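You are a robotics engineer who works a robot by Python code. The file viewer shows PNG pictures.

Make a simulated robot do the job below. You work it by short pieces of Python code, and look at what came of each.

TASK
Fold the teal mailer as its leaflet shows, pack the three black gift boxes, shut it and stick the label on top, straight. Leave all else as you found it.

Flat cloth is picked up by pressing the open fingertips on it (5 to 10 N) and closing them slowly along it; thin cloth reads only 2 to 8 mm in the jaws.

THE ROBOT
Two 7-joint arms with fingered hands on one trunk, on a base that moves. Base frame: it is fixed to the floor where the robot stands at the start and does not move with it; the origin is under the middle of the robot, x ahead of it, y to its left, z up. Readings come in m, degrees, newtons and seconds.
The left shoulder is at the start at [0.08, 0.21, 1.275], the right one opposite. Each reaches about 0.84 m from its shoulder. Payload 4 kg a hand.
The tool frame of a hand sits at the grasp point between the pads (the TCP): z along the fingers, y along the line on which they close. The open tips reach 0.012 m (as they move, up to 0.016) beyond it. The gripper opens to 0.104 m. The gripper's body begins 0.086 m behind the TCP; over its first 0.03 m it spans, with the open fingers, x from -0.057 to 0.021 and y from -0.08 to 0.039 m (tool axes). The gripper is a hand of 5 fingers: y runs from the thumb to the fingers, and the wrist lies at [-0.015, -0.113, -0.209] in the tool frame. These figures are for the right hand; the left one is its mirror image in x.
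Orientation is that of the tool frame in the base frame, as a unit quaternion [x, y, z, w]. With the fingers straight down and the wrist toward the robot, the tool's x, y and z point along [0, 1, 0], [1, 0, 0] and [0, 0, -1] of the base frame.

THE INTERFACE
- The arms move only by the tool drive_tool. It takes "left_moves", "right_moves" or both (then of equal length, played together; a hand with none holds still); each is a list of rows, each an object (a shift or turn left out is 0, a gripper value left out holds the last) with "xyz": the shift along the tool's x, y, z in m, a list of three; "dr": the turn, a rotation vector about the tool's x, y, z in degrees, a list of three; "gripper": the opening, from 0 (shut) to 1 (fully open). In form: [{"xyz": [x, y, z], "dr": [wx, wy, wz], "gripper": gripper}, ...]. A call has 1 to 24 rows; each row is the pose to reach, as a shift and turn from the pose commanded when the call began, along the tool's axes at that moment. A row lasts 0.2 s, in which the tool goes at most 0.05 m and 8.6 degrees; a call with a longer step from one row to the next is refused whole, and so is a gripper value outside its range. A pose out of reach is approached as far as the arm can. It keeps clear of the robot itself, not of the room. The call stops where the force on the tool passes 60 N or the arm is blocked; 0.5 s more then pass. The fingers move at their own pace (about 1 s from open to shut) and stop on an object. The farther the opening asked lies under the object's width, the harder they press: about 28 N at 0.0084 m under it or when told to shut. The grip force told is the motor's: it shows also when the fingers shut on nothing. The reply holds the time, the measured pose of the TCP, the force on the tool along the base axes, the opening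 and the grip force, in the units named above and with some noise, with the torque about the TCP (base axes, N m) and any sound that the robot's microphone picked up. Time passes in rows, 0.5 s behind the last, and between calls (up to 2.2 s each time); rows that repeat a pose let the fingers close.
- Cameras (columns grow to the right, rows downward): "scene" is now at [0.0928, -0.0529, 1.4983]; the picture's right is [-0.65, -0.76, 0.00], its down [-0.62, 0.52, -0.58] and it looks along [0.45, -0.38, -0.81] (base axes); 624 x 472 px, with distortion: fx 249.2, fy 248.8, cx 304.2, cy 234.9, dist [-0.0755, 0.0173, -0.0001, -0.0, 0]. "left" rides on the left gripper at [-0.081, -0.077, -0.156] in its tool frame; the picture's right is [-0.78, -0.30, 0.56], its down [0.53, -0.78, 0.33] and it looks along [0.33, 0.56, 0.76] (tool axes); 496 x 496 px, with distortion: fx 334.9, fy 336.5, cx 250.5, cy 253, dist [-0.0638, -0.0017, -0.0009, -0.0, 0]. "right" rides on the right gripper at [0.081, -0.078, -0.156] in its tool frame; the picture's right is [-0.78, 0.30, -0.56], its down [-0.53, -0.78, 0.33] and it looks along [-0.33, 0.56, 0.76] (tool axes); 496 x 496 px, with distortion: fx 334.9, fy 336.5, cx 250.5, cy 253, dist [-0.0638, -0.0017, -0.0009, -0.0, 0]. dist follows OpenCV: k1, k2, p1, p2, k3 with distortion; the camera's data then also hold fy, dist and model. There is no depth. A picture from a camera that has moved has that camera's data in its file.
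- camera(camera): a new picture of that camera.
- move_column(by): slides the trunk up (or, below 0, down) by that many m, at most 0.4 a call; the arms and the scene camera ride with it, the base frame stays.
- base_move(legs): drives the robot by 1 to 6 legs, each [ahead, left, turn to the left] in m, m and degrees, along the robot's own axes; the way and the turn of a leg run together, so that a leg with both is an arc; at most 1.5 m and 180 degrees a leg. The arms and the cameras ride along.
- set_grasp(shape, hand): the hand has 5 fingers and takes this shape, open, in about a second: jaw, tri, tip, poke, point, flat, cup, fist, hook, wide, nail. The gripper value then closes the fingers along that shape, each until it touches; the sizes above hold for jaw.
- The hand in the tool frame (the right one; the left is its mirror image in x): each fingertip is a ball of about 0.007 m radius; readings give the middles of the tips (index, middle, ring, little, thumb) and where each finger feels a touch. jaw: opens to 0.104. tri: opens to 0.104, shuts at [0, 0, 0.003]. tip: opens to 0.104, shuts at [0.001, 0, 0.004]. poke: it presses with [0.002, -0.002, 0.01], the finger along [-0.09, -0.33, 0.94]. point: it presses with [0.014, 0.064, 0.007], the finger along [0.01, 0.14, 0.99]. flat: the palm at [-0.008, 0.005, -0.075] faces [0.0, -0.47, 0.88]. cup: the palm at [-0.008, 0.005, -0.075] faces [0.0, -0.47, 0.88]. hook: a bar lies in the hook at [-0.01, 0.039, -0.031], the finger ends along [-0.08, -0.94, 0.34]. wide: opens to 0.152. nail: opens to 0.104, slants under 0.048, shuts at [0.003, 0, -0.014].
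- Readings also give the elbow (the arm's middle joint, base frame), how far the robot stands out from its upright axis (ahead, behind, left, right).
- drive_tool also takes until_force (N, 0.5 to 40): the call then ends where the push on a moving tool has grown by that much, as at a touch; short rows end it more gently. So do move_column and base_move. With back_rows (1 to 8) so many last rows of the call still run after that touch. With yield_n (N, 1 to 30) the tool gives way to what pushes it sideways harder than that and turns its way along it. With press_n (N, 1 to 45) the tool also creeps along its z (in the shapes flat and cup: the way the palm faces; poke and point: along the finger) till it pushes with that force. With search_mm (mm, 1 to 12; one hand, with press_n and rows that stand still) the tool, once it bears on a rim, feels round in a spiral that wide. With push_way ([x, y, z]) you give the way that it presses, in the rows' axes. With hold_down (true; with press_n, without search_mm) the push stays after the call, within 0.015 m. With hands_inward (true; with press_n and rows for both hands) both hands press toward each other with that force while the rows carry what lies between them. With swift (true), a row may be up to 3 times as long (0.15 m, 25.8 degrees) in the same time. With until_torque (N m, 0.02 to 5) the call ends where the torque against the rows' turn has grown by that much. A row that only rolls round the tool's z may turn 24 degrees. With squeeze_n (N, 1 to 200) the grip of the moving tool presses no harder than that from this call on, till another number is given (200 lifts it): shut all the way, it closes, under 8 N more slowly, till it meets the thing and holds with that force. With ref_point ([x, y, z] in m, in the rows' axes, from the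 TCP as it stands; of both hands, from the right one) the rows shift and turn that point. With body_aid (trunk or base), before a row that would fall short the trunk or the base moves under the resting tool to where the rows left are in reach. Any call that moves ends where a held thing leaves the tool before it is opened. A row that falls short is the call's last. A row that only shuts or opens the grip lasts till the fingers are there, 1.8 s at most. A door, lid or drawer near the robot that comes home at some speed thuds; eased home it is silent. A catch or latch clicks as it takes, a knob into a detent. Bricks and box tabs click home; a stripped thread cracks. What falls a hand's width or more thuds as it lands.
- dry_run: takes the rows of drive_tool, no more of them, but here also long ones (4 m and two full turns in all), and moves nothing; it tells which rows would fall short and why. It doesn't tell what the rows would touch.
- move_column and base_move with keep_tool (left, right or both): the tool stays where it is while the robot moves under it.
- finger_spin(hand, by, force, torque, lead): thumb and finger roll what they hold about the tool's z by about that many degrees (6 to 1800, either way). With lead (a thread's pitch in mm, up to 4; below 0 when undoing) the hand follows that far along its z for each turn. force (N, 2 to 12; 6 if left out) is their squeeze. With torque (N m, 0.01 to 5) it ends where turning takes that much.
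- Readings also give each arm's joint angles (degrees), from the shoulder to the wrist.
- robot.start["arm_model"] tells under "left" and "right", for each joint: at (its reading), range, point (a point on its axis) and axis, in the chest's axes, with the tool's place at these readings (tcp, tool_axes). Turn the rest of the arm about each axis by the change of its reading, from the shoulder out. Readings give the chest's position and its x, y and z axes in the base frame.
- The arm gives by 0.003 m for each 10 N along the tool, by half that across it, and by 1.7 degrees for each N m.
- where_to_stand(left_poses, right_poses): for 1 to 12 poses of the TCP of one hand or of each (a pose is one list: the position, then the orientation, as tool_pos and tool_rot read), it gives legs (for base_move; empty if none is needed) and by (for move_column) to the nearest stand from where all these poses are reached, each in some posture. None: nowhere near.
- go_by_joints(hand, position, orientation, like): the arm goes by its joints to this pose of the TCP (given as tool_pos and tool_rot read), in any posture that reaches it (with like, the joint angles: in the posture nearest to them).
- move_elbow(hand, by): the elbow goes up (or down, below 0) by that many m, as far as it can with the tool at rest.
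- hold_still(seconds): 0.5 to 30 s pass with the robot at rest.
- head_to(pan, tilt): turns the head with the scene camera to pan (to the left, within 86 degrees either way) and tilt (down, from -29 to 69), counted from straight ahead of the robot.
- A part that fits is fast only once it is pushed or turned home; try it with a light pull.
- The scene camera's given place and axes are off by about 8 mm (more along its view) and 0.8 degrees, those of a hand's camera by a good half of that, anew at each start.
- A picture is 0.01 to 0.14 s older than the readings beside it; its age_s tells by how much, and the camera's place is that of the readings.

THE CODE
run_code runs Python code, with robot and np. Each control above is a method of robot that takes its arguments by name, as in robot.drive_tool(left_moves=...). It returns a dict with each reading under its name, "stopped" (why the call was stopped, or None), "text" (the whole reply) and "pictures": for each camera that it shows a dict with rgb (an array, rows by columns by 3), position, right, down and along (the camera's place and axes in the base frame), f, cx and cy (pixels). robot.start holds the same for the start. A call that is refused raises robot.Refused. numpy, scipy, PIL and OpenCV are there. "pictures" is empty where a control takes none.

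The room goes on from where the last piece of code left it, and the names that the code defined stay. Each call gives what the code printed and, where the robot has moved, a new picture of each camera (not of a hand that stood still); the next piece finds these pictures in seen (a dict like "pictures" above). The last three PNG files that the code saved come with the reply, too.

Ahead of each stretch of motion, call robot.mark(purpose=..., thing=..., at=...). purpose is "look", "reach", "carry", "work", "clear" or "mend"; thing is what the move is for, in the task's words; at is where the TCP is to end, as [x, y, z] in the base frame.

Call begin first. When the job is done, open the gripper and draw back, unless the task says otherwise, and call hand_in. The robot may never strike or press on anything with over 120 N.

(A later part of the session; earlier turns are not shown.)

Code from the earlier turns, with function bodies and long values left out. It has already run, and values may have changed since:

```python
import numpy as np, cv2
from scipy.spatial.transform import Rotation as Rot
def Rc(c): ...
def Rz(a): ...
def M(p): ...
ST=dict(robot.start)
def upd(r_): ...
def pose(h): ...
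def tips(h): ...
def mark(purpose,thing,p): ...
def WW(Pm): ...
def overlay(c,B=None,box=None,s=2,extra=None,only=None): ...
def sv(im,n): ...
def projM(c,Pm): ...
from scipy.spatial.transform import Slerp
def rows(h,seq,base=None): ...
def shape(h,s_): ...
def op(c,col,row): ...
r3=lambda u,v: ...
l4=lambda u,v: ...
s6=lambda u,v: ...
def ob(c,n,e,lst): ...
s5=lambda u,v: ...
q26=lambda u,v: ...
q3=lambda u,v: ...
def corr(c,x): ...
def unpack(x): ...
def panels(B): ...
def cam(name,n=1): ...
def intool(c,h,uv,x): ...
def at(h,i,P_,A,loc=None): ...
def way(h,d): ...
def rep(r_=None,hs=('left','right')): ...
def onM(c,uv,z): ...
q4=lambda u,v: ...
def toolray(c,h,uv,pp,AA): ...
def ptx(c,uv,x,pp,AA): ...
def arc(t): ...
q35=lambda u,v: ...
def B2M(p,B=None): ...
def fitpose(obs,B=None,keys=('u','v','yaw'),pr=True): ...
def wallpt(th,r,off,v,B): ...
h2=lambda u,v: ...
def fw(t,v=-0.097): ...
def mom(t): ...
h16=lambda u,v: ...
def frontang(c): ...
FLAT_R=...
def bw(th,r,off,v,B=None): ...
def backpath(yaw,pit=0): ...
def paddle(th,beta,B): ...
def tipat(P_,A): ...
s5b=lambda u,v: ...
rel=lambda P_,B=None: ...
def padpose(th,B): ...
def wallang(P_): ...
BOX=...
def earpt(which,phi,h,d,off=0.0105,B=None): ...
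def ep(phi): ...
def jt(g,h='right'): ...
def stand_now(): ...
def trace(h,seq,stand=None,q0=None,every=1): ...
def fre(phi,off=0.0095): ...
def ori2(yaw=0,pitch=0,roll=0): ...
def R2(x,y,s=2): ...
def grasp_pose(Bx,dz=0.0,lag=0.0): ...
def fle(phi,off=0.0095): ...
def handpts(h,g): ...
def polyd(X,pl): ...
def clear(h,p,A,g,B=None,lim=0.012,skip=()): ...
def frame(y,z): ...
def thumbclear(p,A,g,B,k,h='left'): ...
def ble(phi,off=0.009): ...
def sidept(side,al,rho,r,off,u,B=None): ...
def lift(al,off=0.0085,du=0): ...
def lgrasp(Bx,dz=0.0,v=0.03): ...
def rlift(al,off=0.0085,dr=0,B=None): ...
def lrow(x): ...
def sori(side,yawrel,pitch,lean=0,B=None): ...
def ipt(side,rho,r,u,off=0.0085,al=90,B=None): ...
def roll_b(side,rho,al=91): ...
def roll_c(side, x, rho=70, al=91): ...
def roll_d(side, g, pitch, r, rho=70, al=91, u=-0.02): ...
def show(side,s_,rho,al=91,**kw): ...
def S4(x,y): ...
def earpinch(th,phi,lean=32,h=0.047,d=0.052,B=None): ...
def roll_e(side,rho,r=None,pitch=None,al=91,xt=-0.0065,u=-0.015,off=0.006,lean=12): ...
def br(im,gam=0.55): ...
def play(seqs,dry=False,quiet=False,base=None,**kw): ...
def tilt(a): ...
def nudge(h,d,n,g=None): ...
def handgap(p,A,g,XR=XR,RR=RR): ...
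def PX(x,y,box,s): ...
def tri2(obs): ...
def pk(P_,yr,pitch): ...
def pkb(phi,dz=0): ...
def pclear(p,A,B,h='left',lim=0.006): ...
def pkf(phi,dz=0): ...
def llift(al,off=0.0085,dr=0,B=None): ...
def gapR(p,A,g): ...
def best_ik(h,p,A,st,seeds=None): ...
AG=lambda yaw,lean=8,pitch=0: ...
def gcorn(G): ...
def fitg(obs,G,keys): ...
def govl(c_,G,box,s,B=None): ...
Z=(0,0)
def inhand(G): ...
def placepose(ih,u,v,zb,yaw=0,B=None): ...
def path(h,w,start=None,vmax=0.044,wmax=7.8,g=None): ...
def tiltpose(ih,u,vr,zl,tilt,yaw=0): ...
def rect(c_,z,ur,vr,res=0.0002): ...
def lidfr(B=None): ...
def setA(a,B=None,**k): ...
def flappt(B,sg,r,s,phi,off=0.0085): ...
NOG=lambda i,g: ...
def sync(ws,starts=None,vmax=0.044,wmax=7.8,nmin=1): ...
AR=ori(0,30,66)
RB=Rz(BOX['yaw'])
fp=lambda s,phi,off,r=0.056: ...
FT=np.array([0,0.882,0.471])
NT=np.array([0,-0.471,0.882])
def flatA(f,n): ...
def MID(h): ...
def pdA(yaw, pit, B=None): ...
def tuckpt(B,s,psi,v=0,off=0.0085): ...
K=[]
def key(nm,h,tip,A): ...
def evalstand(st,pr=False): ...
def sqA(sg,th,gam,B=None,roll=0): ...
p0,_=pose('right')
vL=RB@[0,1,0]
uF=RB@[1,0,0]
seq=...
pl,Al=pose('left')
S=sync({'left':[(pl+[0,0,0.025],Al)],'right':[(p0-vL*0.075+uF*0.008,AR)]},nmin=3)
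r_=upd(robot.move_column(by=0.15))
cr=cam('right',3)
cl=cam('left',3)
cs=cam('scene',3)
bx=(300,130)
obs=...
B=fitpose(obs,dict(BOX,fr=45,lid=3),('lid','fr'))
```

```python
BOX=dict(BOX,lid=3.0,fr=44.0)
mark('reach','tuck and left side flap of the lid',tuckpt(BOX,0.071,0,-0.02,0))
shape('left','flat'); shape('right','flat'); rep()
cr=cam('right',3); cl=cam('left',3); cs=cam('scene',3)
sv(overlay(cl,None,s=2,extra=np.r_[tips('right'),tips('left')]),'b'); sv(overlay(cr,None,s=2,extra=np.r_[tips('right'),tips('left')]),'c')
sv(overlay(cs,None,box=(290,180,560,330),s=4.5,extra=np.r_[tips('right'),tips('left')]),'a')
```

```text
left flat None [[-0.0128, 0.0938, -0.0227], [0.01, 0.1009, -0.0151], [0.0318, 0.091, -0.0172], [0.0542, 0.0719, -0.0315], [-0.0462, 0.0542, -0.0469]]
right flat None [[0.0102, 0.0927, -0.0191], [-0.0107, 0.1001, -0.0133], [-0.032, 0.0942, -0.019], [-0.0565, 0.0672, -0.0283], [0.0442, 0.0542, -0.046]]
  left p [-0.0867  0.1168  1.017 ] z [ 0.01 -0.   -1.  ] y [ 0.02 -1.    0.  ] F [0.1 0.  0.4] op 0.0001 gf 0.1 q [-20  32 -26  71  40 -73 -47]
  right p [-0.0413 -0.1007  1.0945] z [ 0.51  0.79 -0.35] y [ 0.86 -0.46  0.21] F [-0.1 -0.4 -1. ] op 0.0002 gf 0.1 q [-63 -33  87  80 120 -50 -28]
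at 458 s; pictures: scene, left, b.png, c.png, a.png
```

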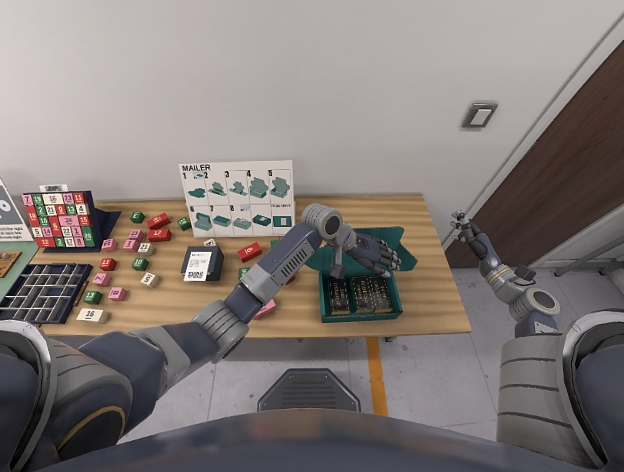

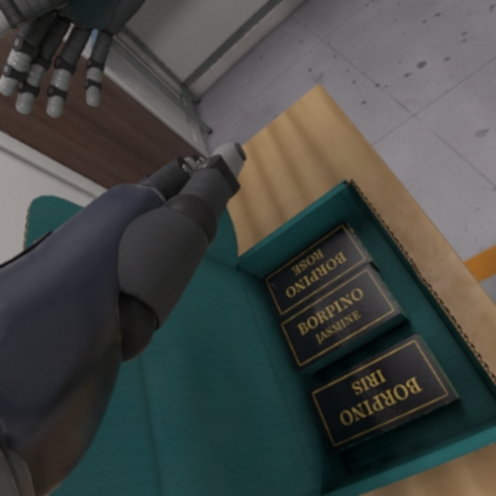

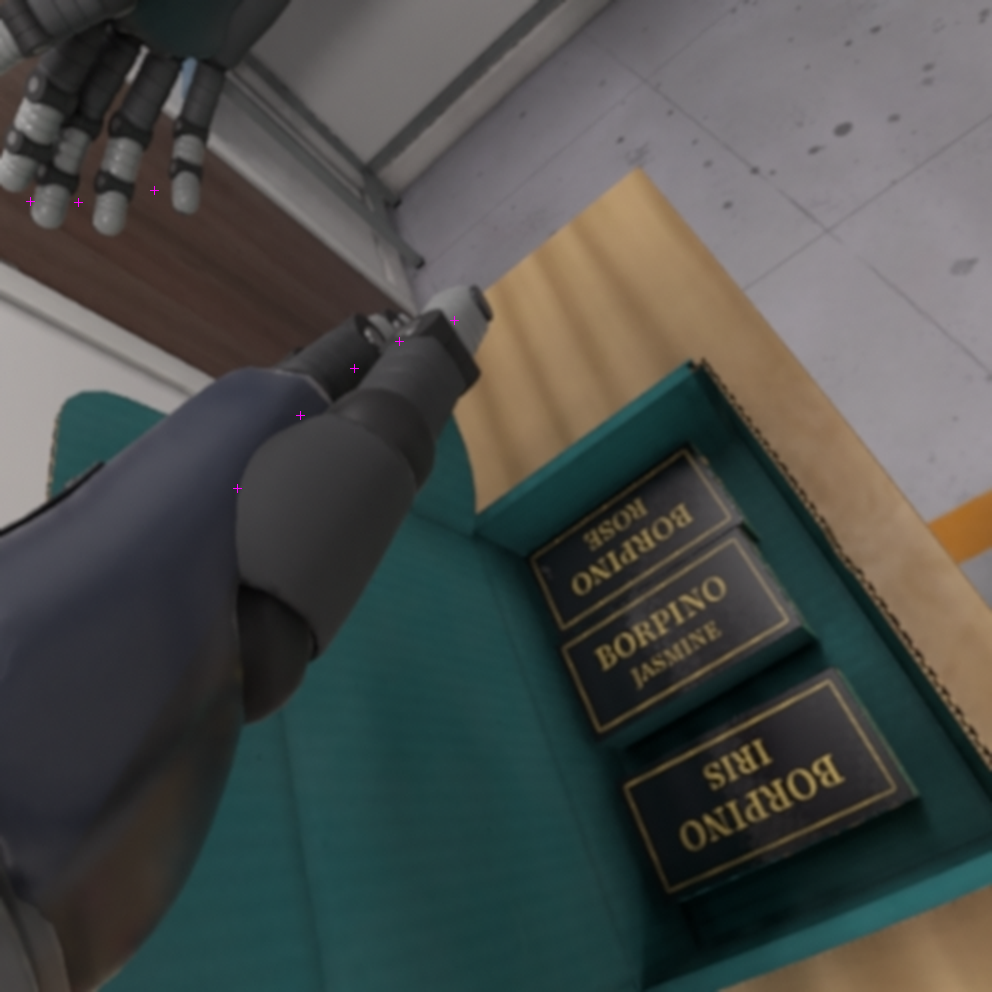

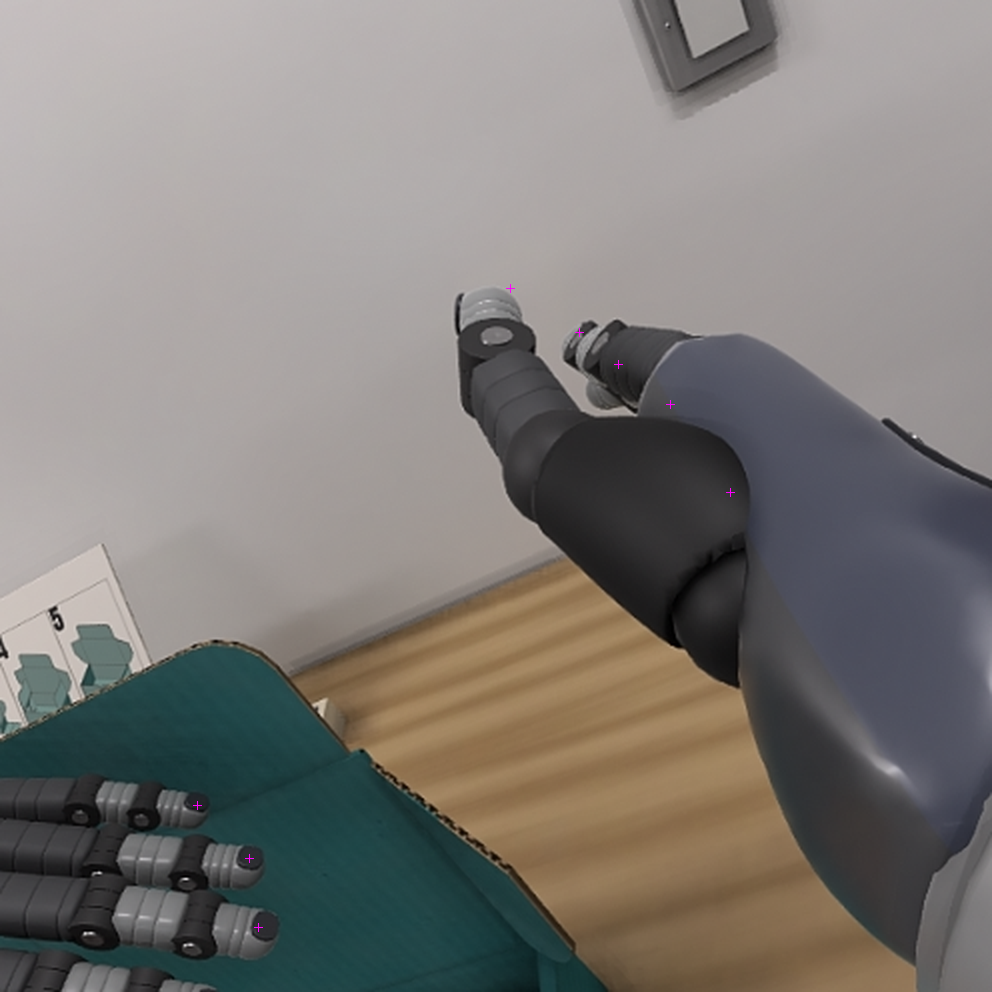

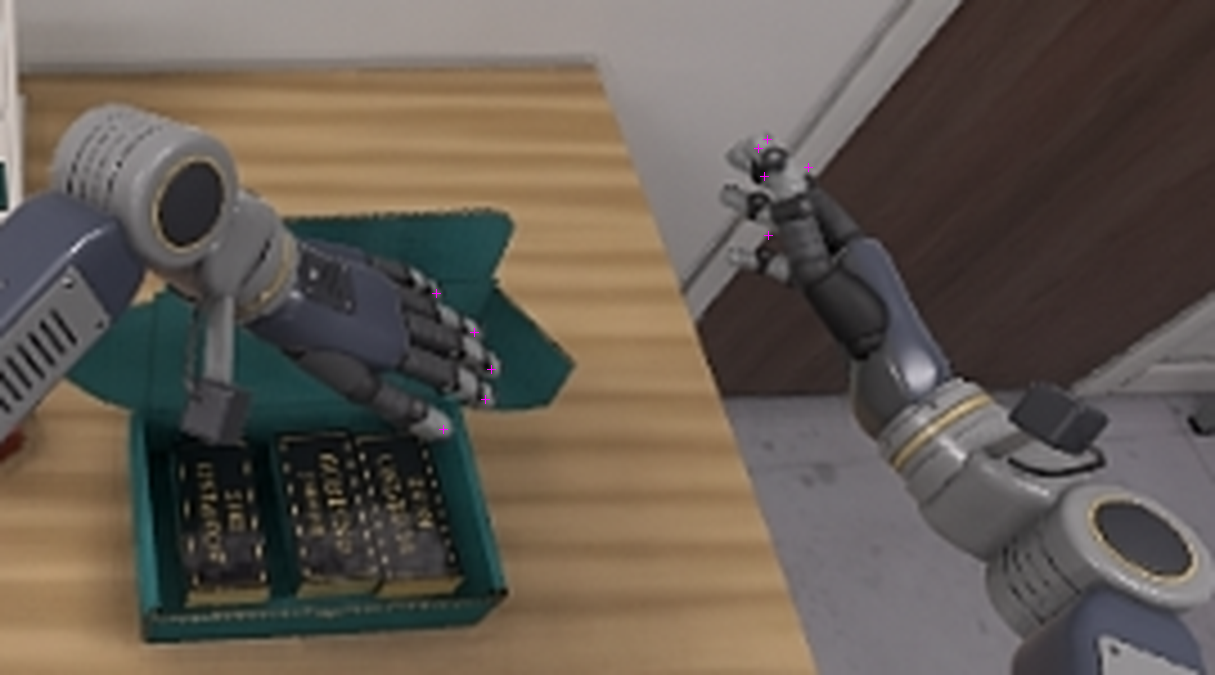

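```python
r_=robot.camera(camera='left'); print({k:r_[k] for k in r_ if 'fingertips' in k or k=='time'}); 
if 'left_fingertips' in r_: upd(r_)
cr=cam('right',3); cl=cam('left',3); cs=cam('scene',3)
T=np.r_[tips('right'),tips('left')]
sv(overlay(cl,None,s=2,extra=T),'b'); sv(overlay(cr,None,s=2,extra=T),'c')
sv(overlay(cs,None,box=(400,190,560,330),s=6,extra=T),'a')
```

```text
{}
at 458 s; pictures: b.png, c.png, a.png
```

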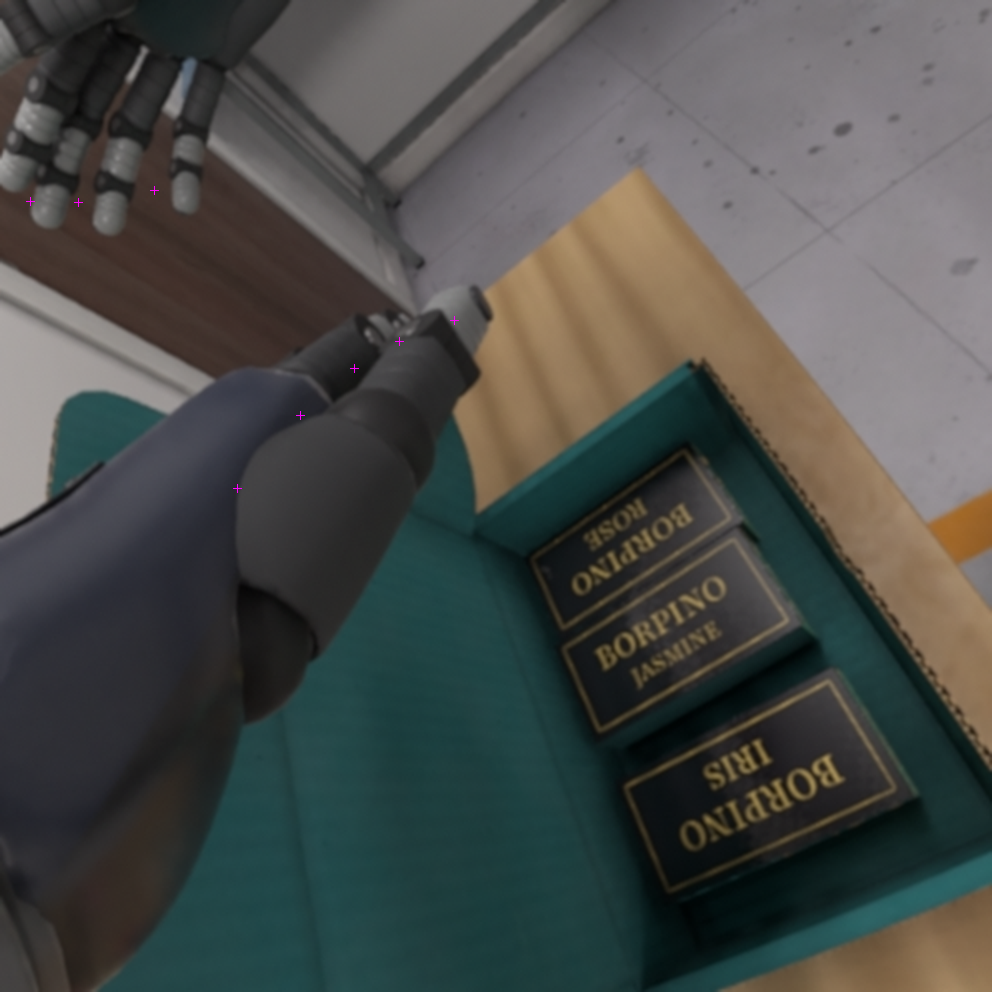

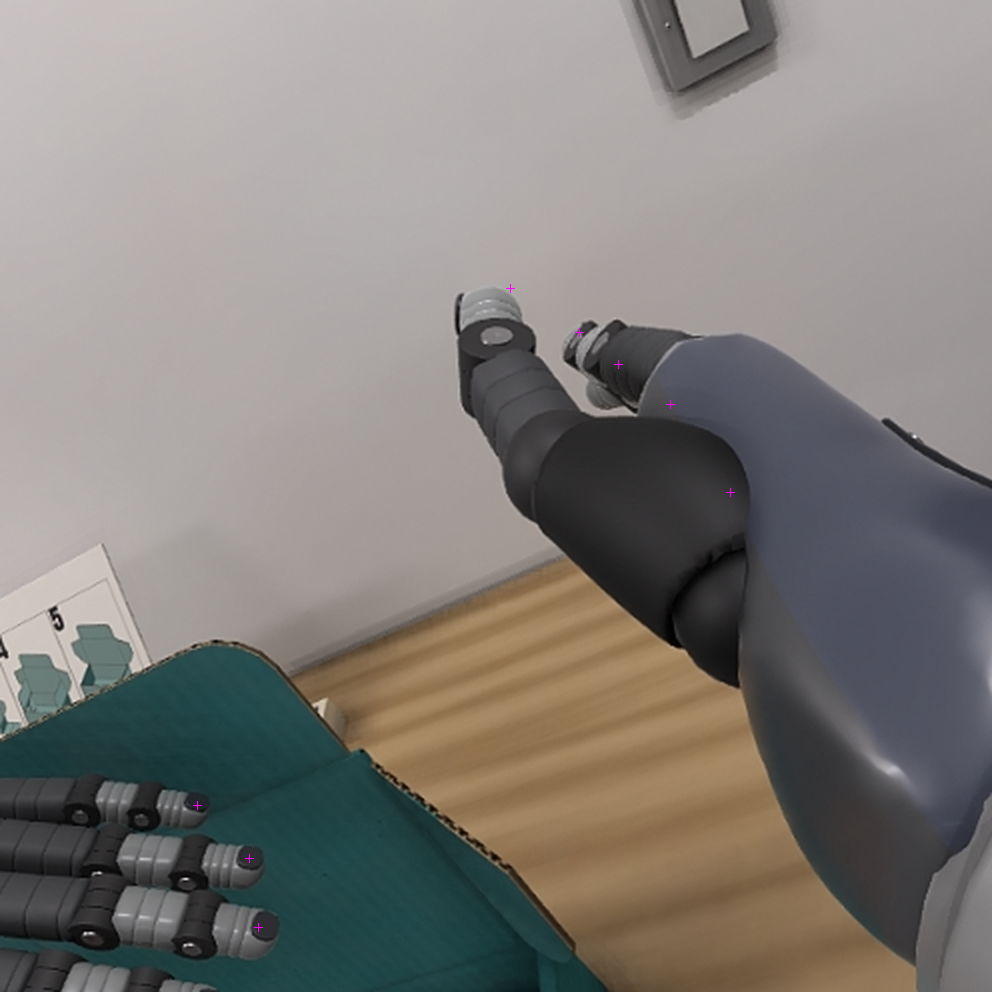

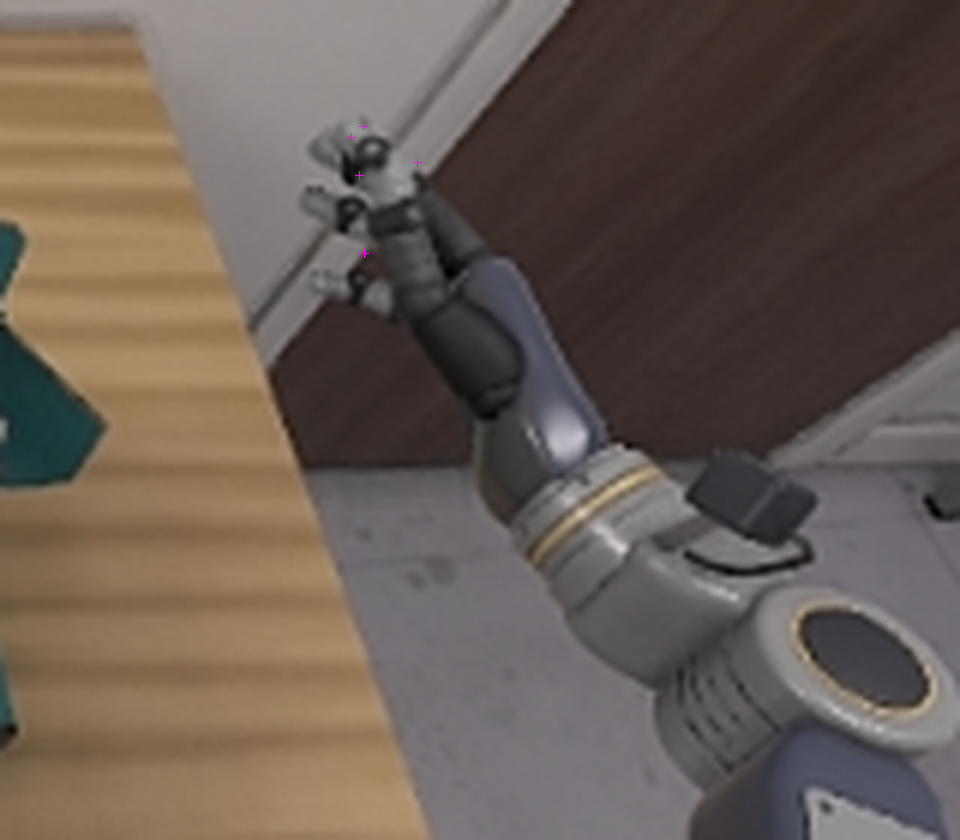

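```python
def pf(x,a,n): return np.array([x,0,0])+a*FT+n*NT
def flatpts(h):
    P=[];R_=[];N=[]
    def seg(a,b,r0,r1,nm,n=5):
        for t in np.linspace(0,1,n): P.append(np.array(a)*(1-t)+np.array(b)*t); R_.append(r0*(1-t)+r1*t); N.append(nm)
    T=np.array(FLAT_R)
    for i,nm in enumerate(('idx','mid','ring','lit')):
        x0=(0.012,-0.008,-0.028,-0.046)[i]; a0=(-0.018,-0.014,-0.018,-0.028)[i]
        seg(pf(x0,a0,-0.079),T[i],0.0105,0.007,nm,10)
    seg(pf(0.012,-0.085,-0.072),pf(0.028,-0.055,-0.068),0.012,0.016,'thenar',3); seg(pf(0.028,-0.055,-0.068),pf(0.036,-0.03,-0.067),0.016,0.011,'thenar',3); seg(pf(0.036,-0.03,-0.067),T[4],0.011,0.008,'th',6)
    for x in (0.005,-0.017,-0.04): seg(pf(x,-0.03,-0.084),pf(x*0.6-0.006,-0.105,-0.092),0.016,0.02,'palm',4)
    seg(pf(-0.015,-0.125,-0.098),[-0.015,-0.113,-0.209],0.035,0.05,'wrist',3)
    seg(pf(0.087,-0.157,-0.107),pf(0.05,-0.165,-0.12),0.027,0.015,'cam',2)
    P=np.array(P)
    return (P*[-1,1,1] if h=='left' else P),np.array(R_),np.array(N)
FP={h:flatpts(h) for h in ('left','right')}
def fclear(h,p,A,B=None,lim=0.012,skip=()):
    B=BOX if B is None else B
    P,R_,N=FP[h]; X=p+P@A.T; out={}
    for k,pl in panels(B).items():
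        if k.startswith('slot') or k in skip or k[0]=='e': continue
        d=polyd(X,pl)-R_; i=d.argmin()
        if d[i]<lim: out[k]=(str(N[i]),int(round(d[i]*1000)))
    d=X[:,2]-0.8-R_; i=d.argmin()
    if d[i]<lim+0.03: out['table']=(str(N[i]),int(round(d[i]*1000)))
    return out
def hh(pl,Al,pr,Ar):
    a,ra,na=FP['left']; b,rb,nb=FP['right']
    D=np.linalg.norm((pl+a@Al.T)[:,None]-(pr+b@Ar.T)[None],axis=2)-ra[:,None]-rb[None]
    i,j=np.unravel_index(D.argmin(),D.shape); return int(round(D[i,j]*1000)),str(na[i]),str(nb[j])
def drawflat(c,im,h,box=(0,0),s=2,pA=None):
    p,A=pose(h) if pA is None else pA; P,R_,N=FP[h]; X=p+P@A.T; im=np.ascontiguousarray(im)
    Y=(WW(X)-c['position'])@Rc(c).T; uv=(projM(c,X)-box[:2]+0.5)*s-0.5
    for u_,y_,r_ in zip(uv,Y,R_):
        if y_[2]>0.03 and np.hypot(*y_[:2])<1.5*y_[2]: cv2.circle(im,tuple(np.round(u_).astype(int).tolist()),int(r_/y_[2]*c['f']*s),(255,255,0),1,cv2.LINE_AA)
    return im
sv(drawflat(cl,overlay(cl,None,s=2),'left'),'b')
bx=(300,190,420,300); sv(drawflat(cs,overlay(cs,None,box=bx,s=8),'left',bx,8),'a')
```

```text
at 458 s; pictures: b.png, a.png
```

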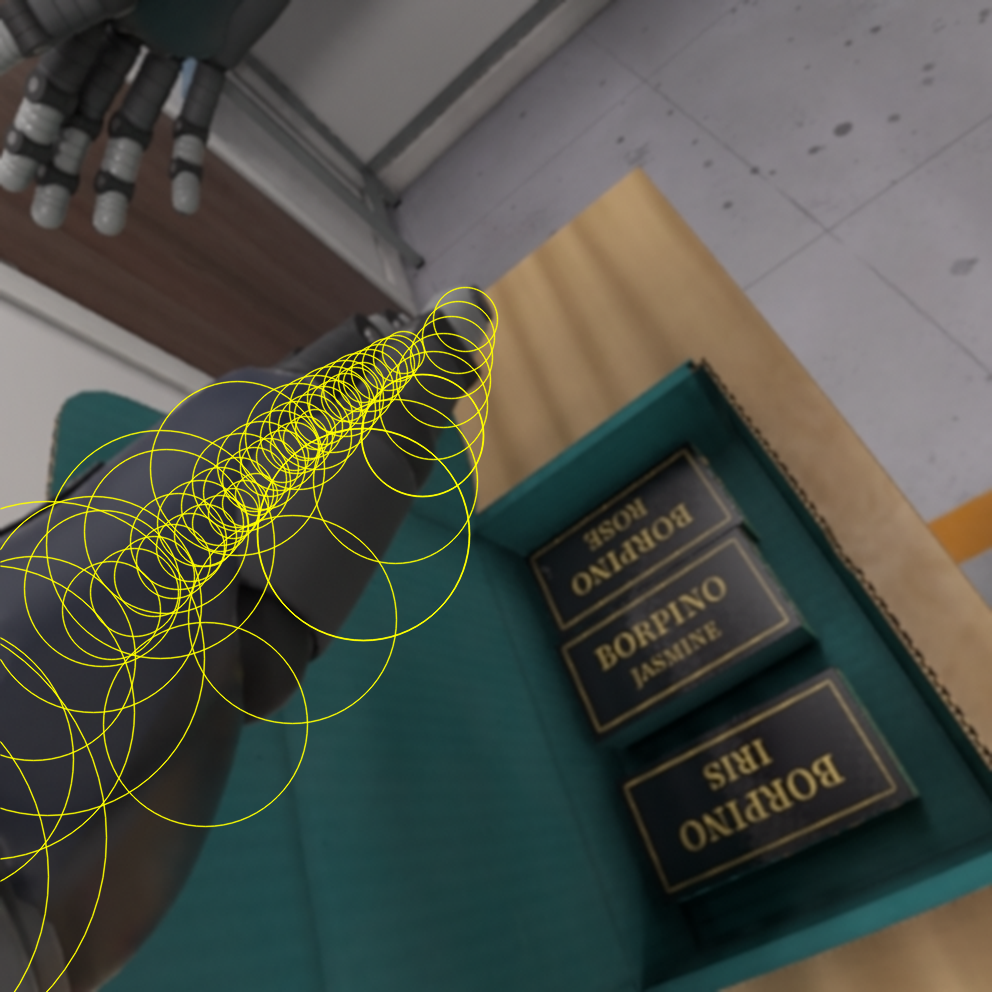

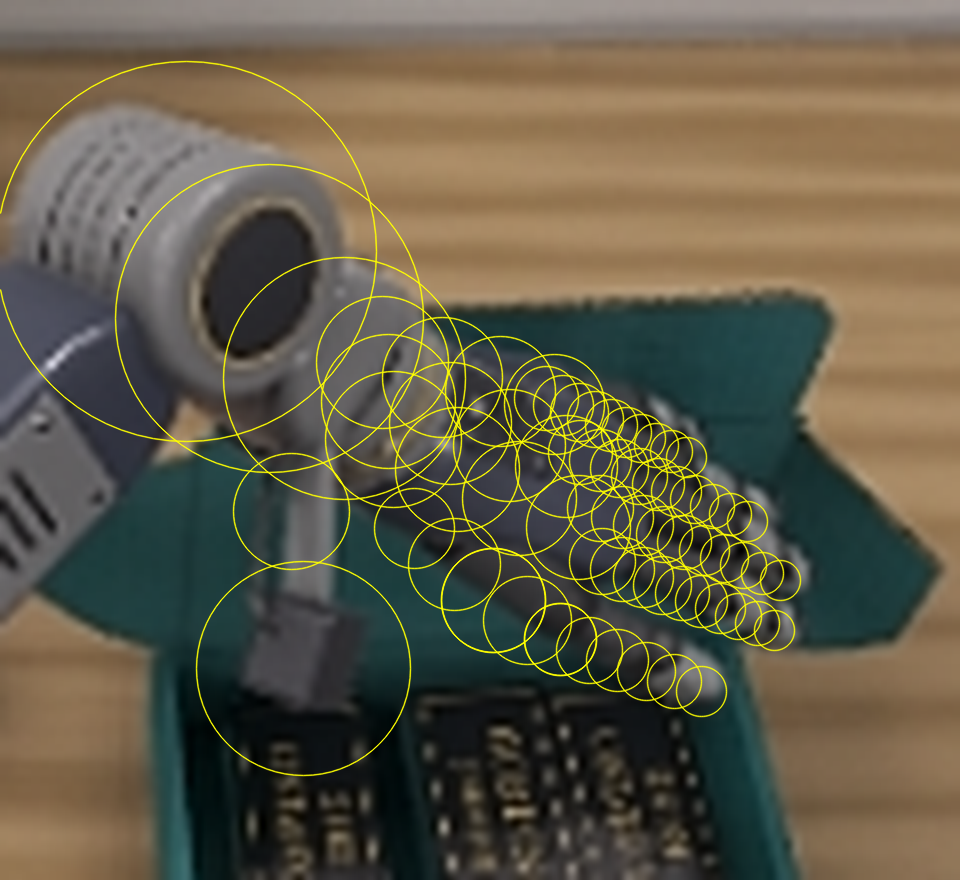

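```python
def flatpts(h):
    P=[];R_=[];N=[]
    def seg(a,b,r0,r1,nm,n=5):
        for t in np.linspace(0,1,n): P.append(np.array(a)*(1-t)+np.array(b)*t); R_.append(r0*(1-t)+r1*t); N.append(nm)
    T=np.array(FLAT_R)
    for i,nm in enumerate(('idx','mid','ring','lit')):
        x0=(0.012,-0.008,-0.028,-0.046)[i]; a0=(-0.018,-0.014,-0.018,-0.028)[i]
        m=pf(x0,a0,-0.085); pip=(m+T[i])/2-0.003*NT
        seg(m,pip,0.0105,0.009,nm,6); seg(pip,T[i],0.009,0.007,nm+'_t',8)
    seg(pf(0.012,-0.075,-0.078),pf(0.024,-0.048,-0.077),0.012,0.015,'thenar',3); seg(pf(0.024,-0.048,-0.077),pf(0.033,-0.024,-0.073),0.015,0.011,'thenar',3); seg(pf(0.033,-0.024,-0.073),T[4],0.010,0.008,'th',6)
    for x in (0.005,-0.017,-0.04): seg(pf(x,-0.03,-0.086),pf(x*0.6-0.006,-0.105,-0.095),0.017,0.022,'palm',4)
    seg(pf(-0.015,-0.125,-0.102),[-0.015,-0.113,-0.209],0.032,0.048,'wrist',3)
    seg(pf(0.087,-0.152,-0.105),pf(0.05,-0.165,-0.12),0.021,0.015,'cam',2)
    P=np.array(P)
    return (P*[-1,1,1] if h=='left' else P),np.array(R_),np.array(N)
FP={h:flatpts(h) for h in ('left','right')}
def ftips(h): return np.array(FLAT_R)*([1,1,1] if h=='right' else [-1,1,1])
def at(h,pt,A,i=1): return pt-A@ftips(h)[i]
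AT=pdA(25,0); E0=tuckpt(BOX,0.071,0,-0.015,0)
pR1=at('right',E0+RB@[0.052,0,0]+[0,0,0.012],AT)
AL=sqA(1,25,45); H,d,n,vv,hw,L_=lidfr()
pL1=at('left',H+0.122*d+0.088*vv+0.011*n,AL,0)
print('R',fclear('right',pR1,AT,lim=0.03),'L',fclear('left',pL1,AL,lim=0.03),hh(pL1,AL,pR1,AT))
print(np.round(rel(pL1+ftips('left')@AL.T),3))
pl,Al=pose('left'); pr,Ar=pose('right')
def sl(A,B,t): return Slerp([0,1],Rot.from_matrix([A,B]))(t).as_matrix()
wL=[(pl*0.4+pL1*0.6+RB@[-0.02,0.0,0],sl(Al,AL,0.6)),(pL1+RB@[-0.018,0.004,0],sl(Al,AL,0.95)),(pL1,AL)]
wR=[(pr*0.6+pR1*0.4+[0,0,0.03],sl(Ar,AT,0.5)),(pR1+[0,-0.01,0.018],sl(Ar,AT,0.95)),(pR1,AT)]
S2=sync({'left':wL,'right':wR})
for (p,A,_),(q,Bq,_) in zip(S2['left'],S2['right']): print(np.round(p,3),fclear('left',p,A,lim=0.02),np.round(q,3),fclear('right',q,Bq,lim=0.02),hh(p,A,q,Bq))
trace('left',S2['left'],every=3); trace('right',S2['right'],every=3); play(S2,dry=True)
```

```text
R {'tuck': ('idx_t', 13)} L {'lid': ('idx_t', 2), 'tuck': ('th', 20), 'fl': ('idx_t', 11)} (120, 'th', 'th')
[[0.073 0.088 1.003]
 [0.07  0.08  0.98 ]
 [0.055 0.087 0.964]
 [0.031 0.105 0.953]
 [0.06  0.124 1.045]]
[-0.089  0.119  1.017] {'tuck': ('lit_t', 16)} [-0.041 -0.098  1.097] {} (187, 'mid_t', 'thenar')
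[-0.093  0.122  1.018] {'lid': ('lit_t', 18), 'tuck': ('lit_t', 13)} [-0.041 -0.092  1.1  ] {} (187, 'mid_t', 'thenar')
[-0.097  0.125  1.019] {'lid': ('lit_t', 14), 'tuck': ('lit', 10)} [-0.041 -0.087  1.103] {} (185, 'idx_t', 'thenar')
[-0.101  0.129  1.02 ] {'lid': ('lit_t', 11), 'tuck': ('lit', 7)} [-0.041 -0.08   1.104] {} (183, 'idx_t', 'thenar')
[-0.105  0.133  1.021] {'lid': ('lit_t', 7), 'tuck': ('lit', 5)} [-0.04  -0.074  1.106] {} (181, 'idx_t', 'thenar')
[-0.108  0.137  1.022] {'lid': ('lit_t', 5), 'tuck': ('lit', 4)} [-0.04  -0.067  1.107] {} (179, 'idx_t', 'th')
[-0.111  0.141  1.023] {'lid': ('lit_t', 4), 'tuck': ('lit', 3)} [-0.04  -0.059  1.107] {} (177, 'idx_t', 'th')
[-0.114  0.145  1.023] {'lid': ('lit_t', 5), 'tuck': ('lit', 4)} [-0.039 -0.052  1.108] {} (175, 'idx_t', 'th')
[-0.117  0.149  1.024] {'lid': ('lit_t', 6), 'tuck': ('lit', 6)} [-0.039 -0.044  1.108] {} (173, 'idx_t', 'th')
[-0.12   0.153  1.025] {'lid': ('lit_t', 8), 'tuck': ('lit', 8), 'fl': ('lit', 20)} [-0.039 -0.036  1.108] {} (171, 'idx_t', 'th')
[-0.122  0.158  1.026] {'lid': ('lit_t', 11), 'tuck': ('ring_t', 13), 'fl': ('lit', 17)} [-0.038 -0.027  1.107] {} (170, 'idx_t', 'th')
[-0.124  0.162  1.027] {'lid': ('ring_t', 11), 'tuck': ('mid_t', 15), 'fl': ('lit', 19)} [-0.038 -0.018  1.105] {} (168, 'idx_t', 'th')
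[-0.126  0.168  1.028] {'lid': ('ring_t', 13), 'tuck': ('mid_t', 16)} [-0.037 -0.008  1.103] {} (165, 'th', 'th')
[-0.128  0.175  1.03 ] {'lid': ('mid_t', 13), 'tuck': ('mid_t', 18)} [-0.036  0.002  1.099] {} (162, 'th', 'th')
[-0.129  0.181  1.031] {'lid': ('mid_t', 13), 'tuck': ('idx_t', 18)} [-0.036  0.013  1.094] {} (158, 'th', 'th')
[-0.131  0.188  1.032] {'lid': ('mid_t', 15), 'tuck': ('idx_t', 18)} [-0.035  0.023  1.089] {} (155, 'th', 'th')
[-0.132  0.193  1.033] {'lid': ('mid_t', 16), 'tuck': ('idx_t', 20)} [-0.035  0.034  1.082] {} (150, 'th', 'th')
[-0.133  0.196  1.034] {'lid': ('idx_t', 18)} [-0.035  0.045  1.074] {} (143, 'th', 'th')
[-0.126  0.195  1.034] {'lid': ('idx_t', 13), 'fl': ('idx_t', 20)} [-0.035  0.055  1.062] {} (130, 'th', 'th')
[-0.115  0.192  1.034] {'lid': ('idx_t', 2), 'fl': ('idx_t', 11)} [-0.035  0.06   1.053] {'tuck': ('idx_t', 13)} (120, 'th', 'th')
0 [-19  31 -24  71  41 -74 -45] 0.0 0.0 elb [-0.28  0.44  1.15] wr [-0.07  0.24  1.22]
3 [-17  27 -18  71  50 -74 -38] 0.0 0.0 elb [-0.3   0.45  1.14] wr [-0.06  0.28  1.2 ]
6 [-14  22 -13  71  58 -74 -31] 0.0 0.0 elb [-0.33  0.46  1.13] wr [-0.06  0.32  1.17]
9 [-12  16  -8  71  66 -72 -23] 0.0 0.0 elb [-0.36  0.47  1.13] wr [-0.07  0.36  1.13]
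12 [-11   9  -5  72  75 -70 -15] 0.0 0.0 elb [-0.39  0.47  1.12] wr [-0.1   0.4   1.09]
15 [ -9   2  -2  74  83 -67  -6] 0.0 0.0 elb [-0.43  0.48  1.12] wr [-0.14  0.42  1.06]
18 [ -8  -4  -3  75  91 -59   4] 0.0 0.0 elb [-0.46  0.48  1.12] wr [-0.18  0.43  1.04]
19 [ -9  -3  -3  74  92 -57   6] 0.0 0.0 elb [-0.45  0.48  1.12] wr [-0.17  0.42  1.04]
0 [-63 -33  87  80 119 -50 -29] 0.0 0.0 elb [-0.51 -0.08  1.17] wr [-0.24 -0.22  1.14]
3 [-64 -35  86  86 115 -48 -33] 0.0 0.0 elb [-0.51 -0.09  1.17] wr [-0.24 -0.21  1.16]
6 [-64 -36  83  91 110 -46 -37] 0.0 0.0 elb [-0.51 -0.09  1.18] wr [-0.23 -0.19  1.18]
9 [-64 -37  80  96 103 -43 -39] 0.0 0.0 elb [-0.52 -0.1   1.18] wr [-0.22 -0.16  1.19]
12 [-65 -38  76 101  95 -38 -40] 0.0 0.0 elb [-0.51 -0.11  1.19] wr [-0.22 -0.13  1.2 ]
15 [-67 -38  71 105  83 -33 -40] 0.0 0.0 elb [-0.51 -0.11  1.19] wr [-0.21 -0.09  1.2 ]
18 [-69 -35  64 106  67 -29 -38] 0.0 0.0 elb [-0.5  -0.1   1.18] wr [-0.21 -0.05  1.19]
19 [-69 -35  63 105  65 -28 -39] 0.0 0.0 elb [-0.5  -0.1   1.18] wr [-0.21 -0.04  1.18]
DRY 20 every row is in reach
at 458 s; pictures: scene
```

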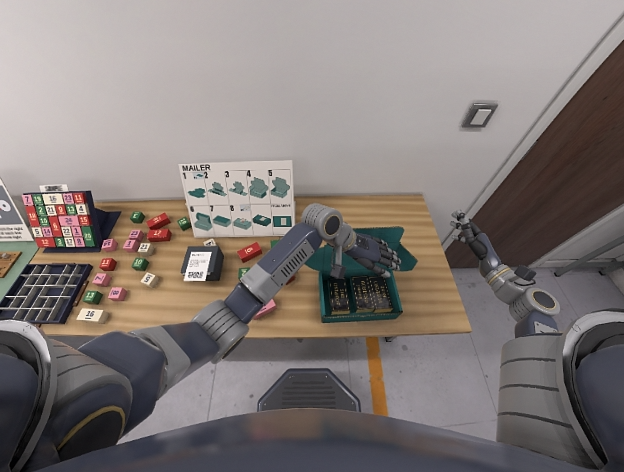

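```python
pR1=at('right',E0+RB@[0.055,0,0]+[0,0,0.005],AT)
wL=[(pl*0.6+pL1*0.4+RB@[-0.036,0.0,0],sl(Al,AL,0.38)),(pL1+RB@[-0.022,0.002,0],sl(Al,AL,0.9)),(pL1,AL)]
wR=[(pr*0.6+pR1*0.4+[0,0,0.03],sl(Ar,AT,0.5)),(pR1+[0,-0.01,0.022],sl(Ar,AT,0.92)),(pR1,AT)]
S2=sync({'left':wL,'right':wR})
print([min([v[1] for v in fclear('left',p,A,lim=0.04).values()]+[99]) for p,A,_ in S2['left']],[min([v[1] for v in fclear('right',p,A,lim=0.04).values()]+[99]) for p,A,_ in S2['right']])
mark('reach','tuck of the lid',pR1)
r_=play(S2)
print(np.round(rel(tips('left')),4)); print(np.round(rel(tips('right')),4))
cr=cam('right',3); cl=cam('left',3)
sv(overlay(cl,BOX,s=2,only=('fl','fr','lid','tuck')),'b'); sv(overlay(cr,BOX,s=2,only=('fl','fr','lid','tuck')),'c')
```

```text
[19, 20, 22, 23, 24, 25, 25, 24, 23, 23, 24, 23, 23, 21, 20, 20, 21, 20, 8, 2] [99, 99, 99, 99, 99, 99, 99, 99, 99, 99, 99, 99, 99, 99, 99, 99, 33, 26, 15, 7]
t 462.0 stopped: None
  left p [-0.1147  0.1929  1.0328] z [-0.24 -0.96  0.12] y [ 0.88 -0.27 -0.4 ] F [-0.1  0.6 -0.8] op 0.0001 gf 0.0 q [ -8  -3  -4  73  93 -57   5]
  right p [-0.0326  0.0595  1.0452] z [ 0.42  0.21 -0.88] y [0.79 0.4  0.47] F [-0.1  0.7  0.1] op 0.0962 gf 0.0 q [-69 -35  62 103  68 -27 -42]
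[[0.0757 0.091  1.0025]
 [0.0741 0.084  0.9785]
 [0.059  0.0905 0.9608]
 [0.0337 0.1084 0.9475]
 [0.0608 0.1234 1.0404]]
[[ 0.1207  0.0016  1.1122]
 [ 0.1407 -0.0142  1.1123]
 [ 0.1408 -0.0377  1.1118]
 [ 0.1274 -0.0686  1.1125]
 [ 0.0687  0.0062  1.1136]]
at 462 s; pictures: scene, right, left, b.png, c.png
```

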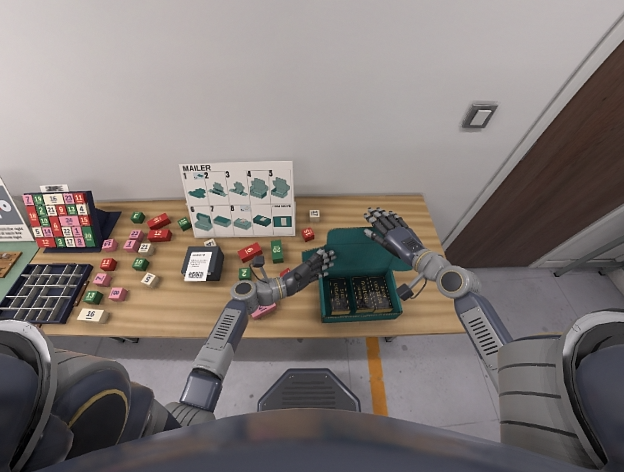

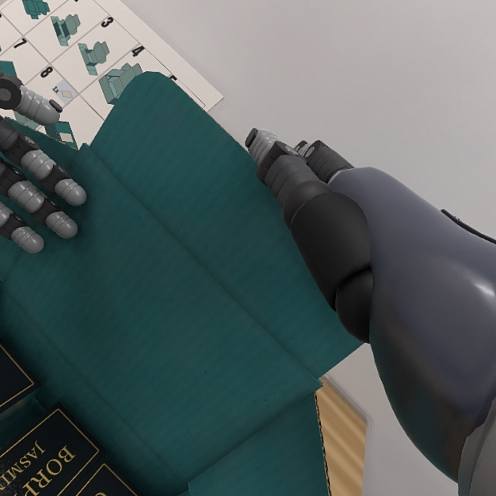

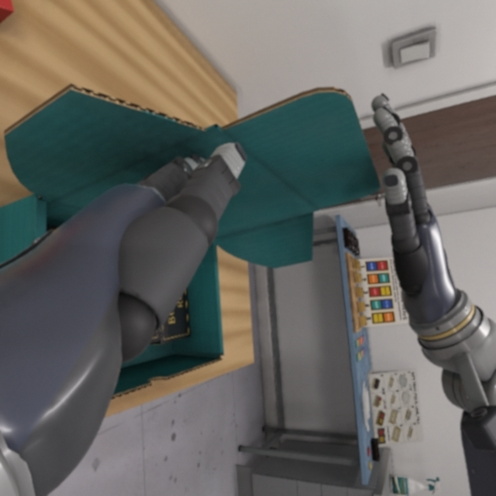

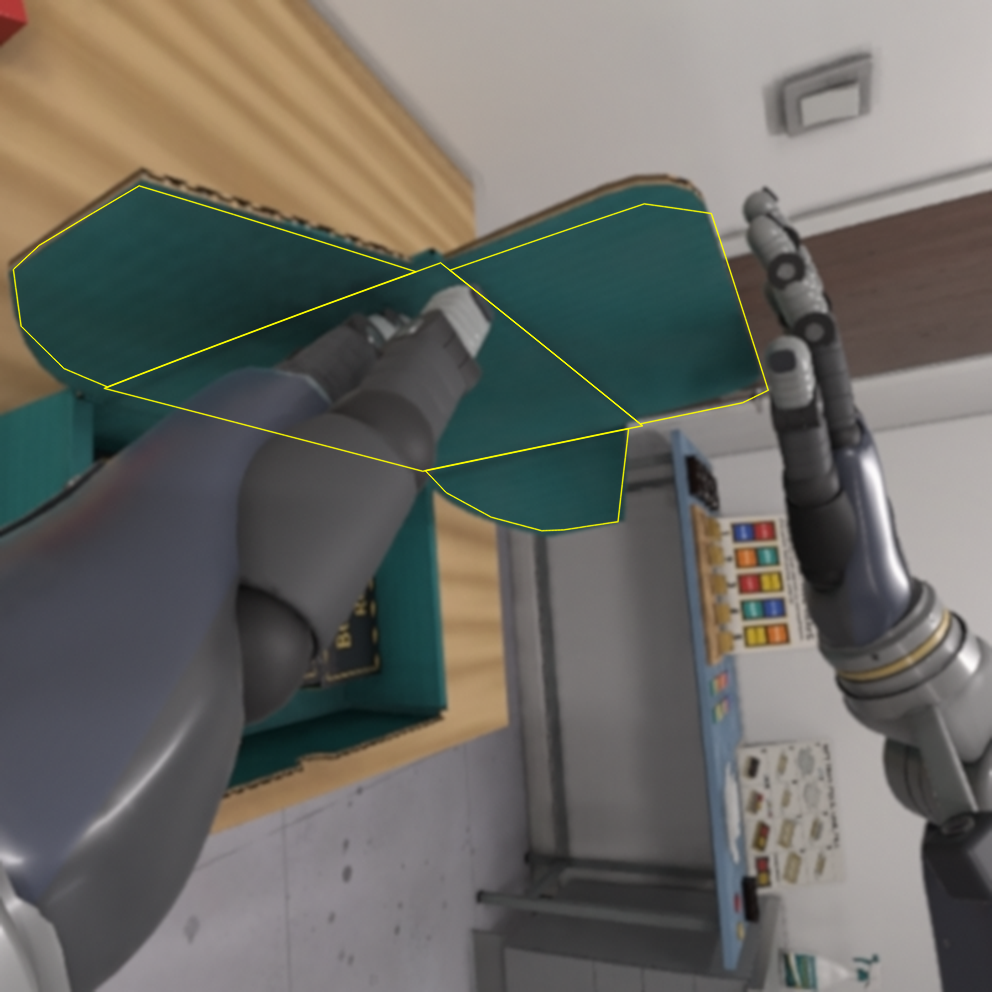

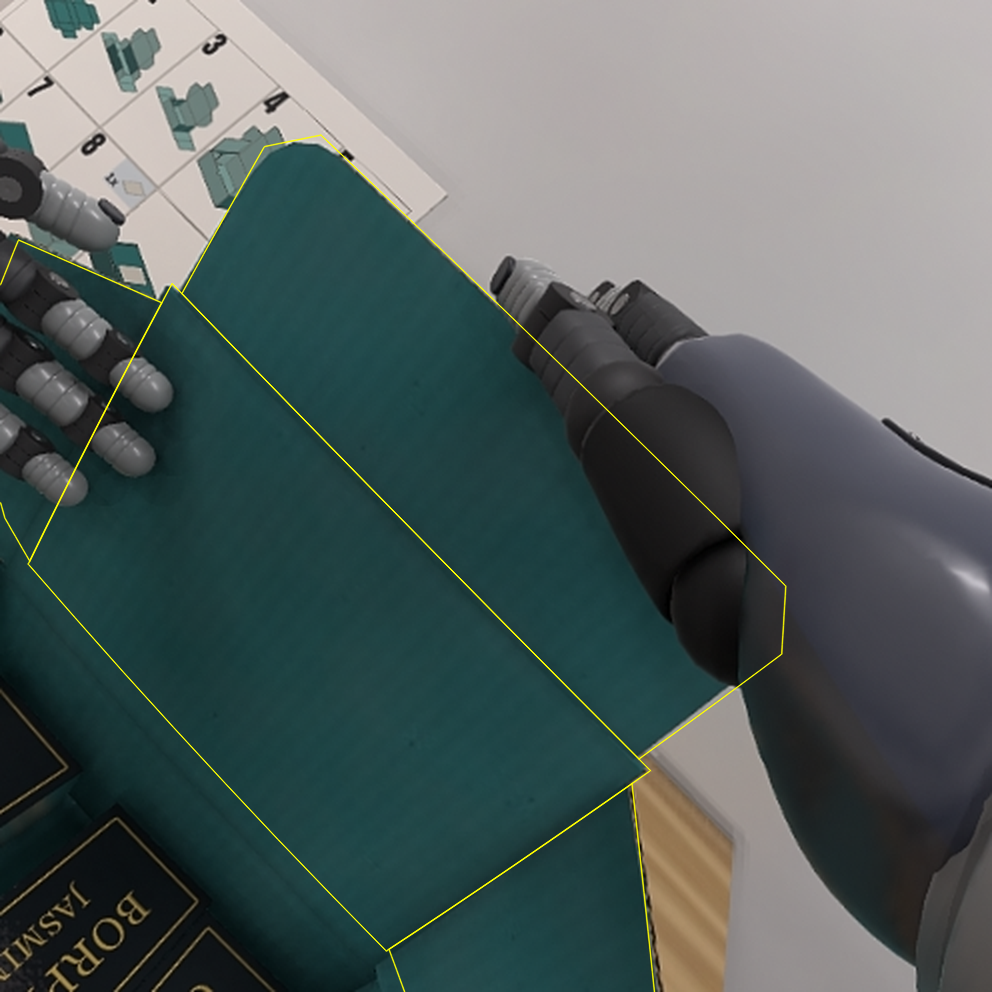

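```python
pr,_=pose('right')
mark('work','fold the tuck of the lid',pr+RB@[-0.07,0,-0.07])
r_=play({'right':[(pr+[0,0,-0.004*i],AT,None) for i in range(1,7)]},until_force=6)
p1,A1=pose('right'); print(np.round(rel(tips('right')),4))
if r_['stopped']:
    seq=[(p1+RB@[-du,0,-dz],AT,None) for du,dz in ((0.004,0.001),(0.010,0.002),(0.018,0.004),(0.026,0.0065),(0.034,0.010))]
    r_=play({'right':seq}); rep(None,('left',)); print(ST['left_touch'])
cr=cam('right',3); cl=cam('left',3)
B=dict(BOX,tuck=28)
sv(overlay(cl,B,s=2,only=('fl','fr','lid','tuck')),'b'); sv(overlay(cr,B,s=2,only=('fl','fr','lid','tuck')),'c')
```

```text
t 463.9 stopped: stopped in row 6 (right hand): the force on the tool changed by as much as was asked; the commanded pose now lies on the row's line, as far along as the tool got
  > right_touch: [[0.0119, 0.0725, -0.0405], -, -, -, -]
  > stopped in row 6 (right hand): the force on the tool changed by as much as was asked; the commanded pose now lies on the row's line, as far along as the tool got
  right p [-0.0303  0.0598  1.0292] z [ 0.43  0.22 -0.88] y [0.78 0.39 0.48] F [0.4 0.2 4.4] op 0.0 gf 0.1 q [-70 -35  61 100  72 -23 -46]
[[ 0.1233  0.0013  1.0984]
 [ 0.1426 -0.0144  1.097 ]
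 [ 0.1426 -0.0379  1.0963]
 [ 0.1293 -0.0688  1.0967]
 [ 0.0703  0.008   1.0975]]
t 465.4 stopped: None
  > right_touch: [[0.012, 0.074, -0.0431], -, [-0.0311, 0.0561, -0.0522], [-0.0527, 0.0482, -0.0576], -]
  right p [-0.0668  0.06    1.0246] z [ 0.43  0.21 -0.88] y [0.79 0.39 0.48] F [ 0.5 -1.2 11.6] op 0.0 gf 0.0 q [-63 -40  51 104  77 -18 -50]
  left p [-0.1177  0.1918  1.033 ] z [-0.24 -0.96  0.13] y [ 0.87 -0.27 -0.41] F [-2.8 -0.1 -0.6] op 0.0001 gf 0.1 q [ -8  -3  -4  73  93 -57   5]
[[-0.0157, 0.1027, -0.0229], None, None, None, None]
at 466 s; pictures: scene, right, b.png, c.png
```

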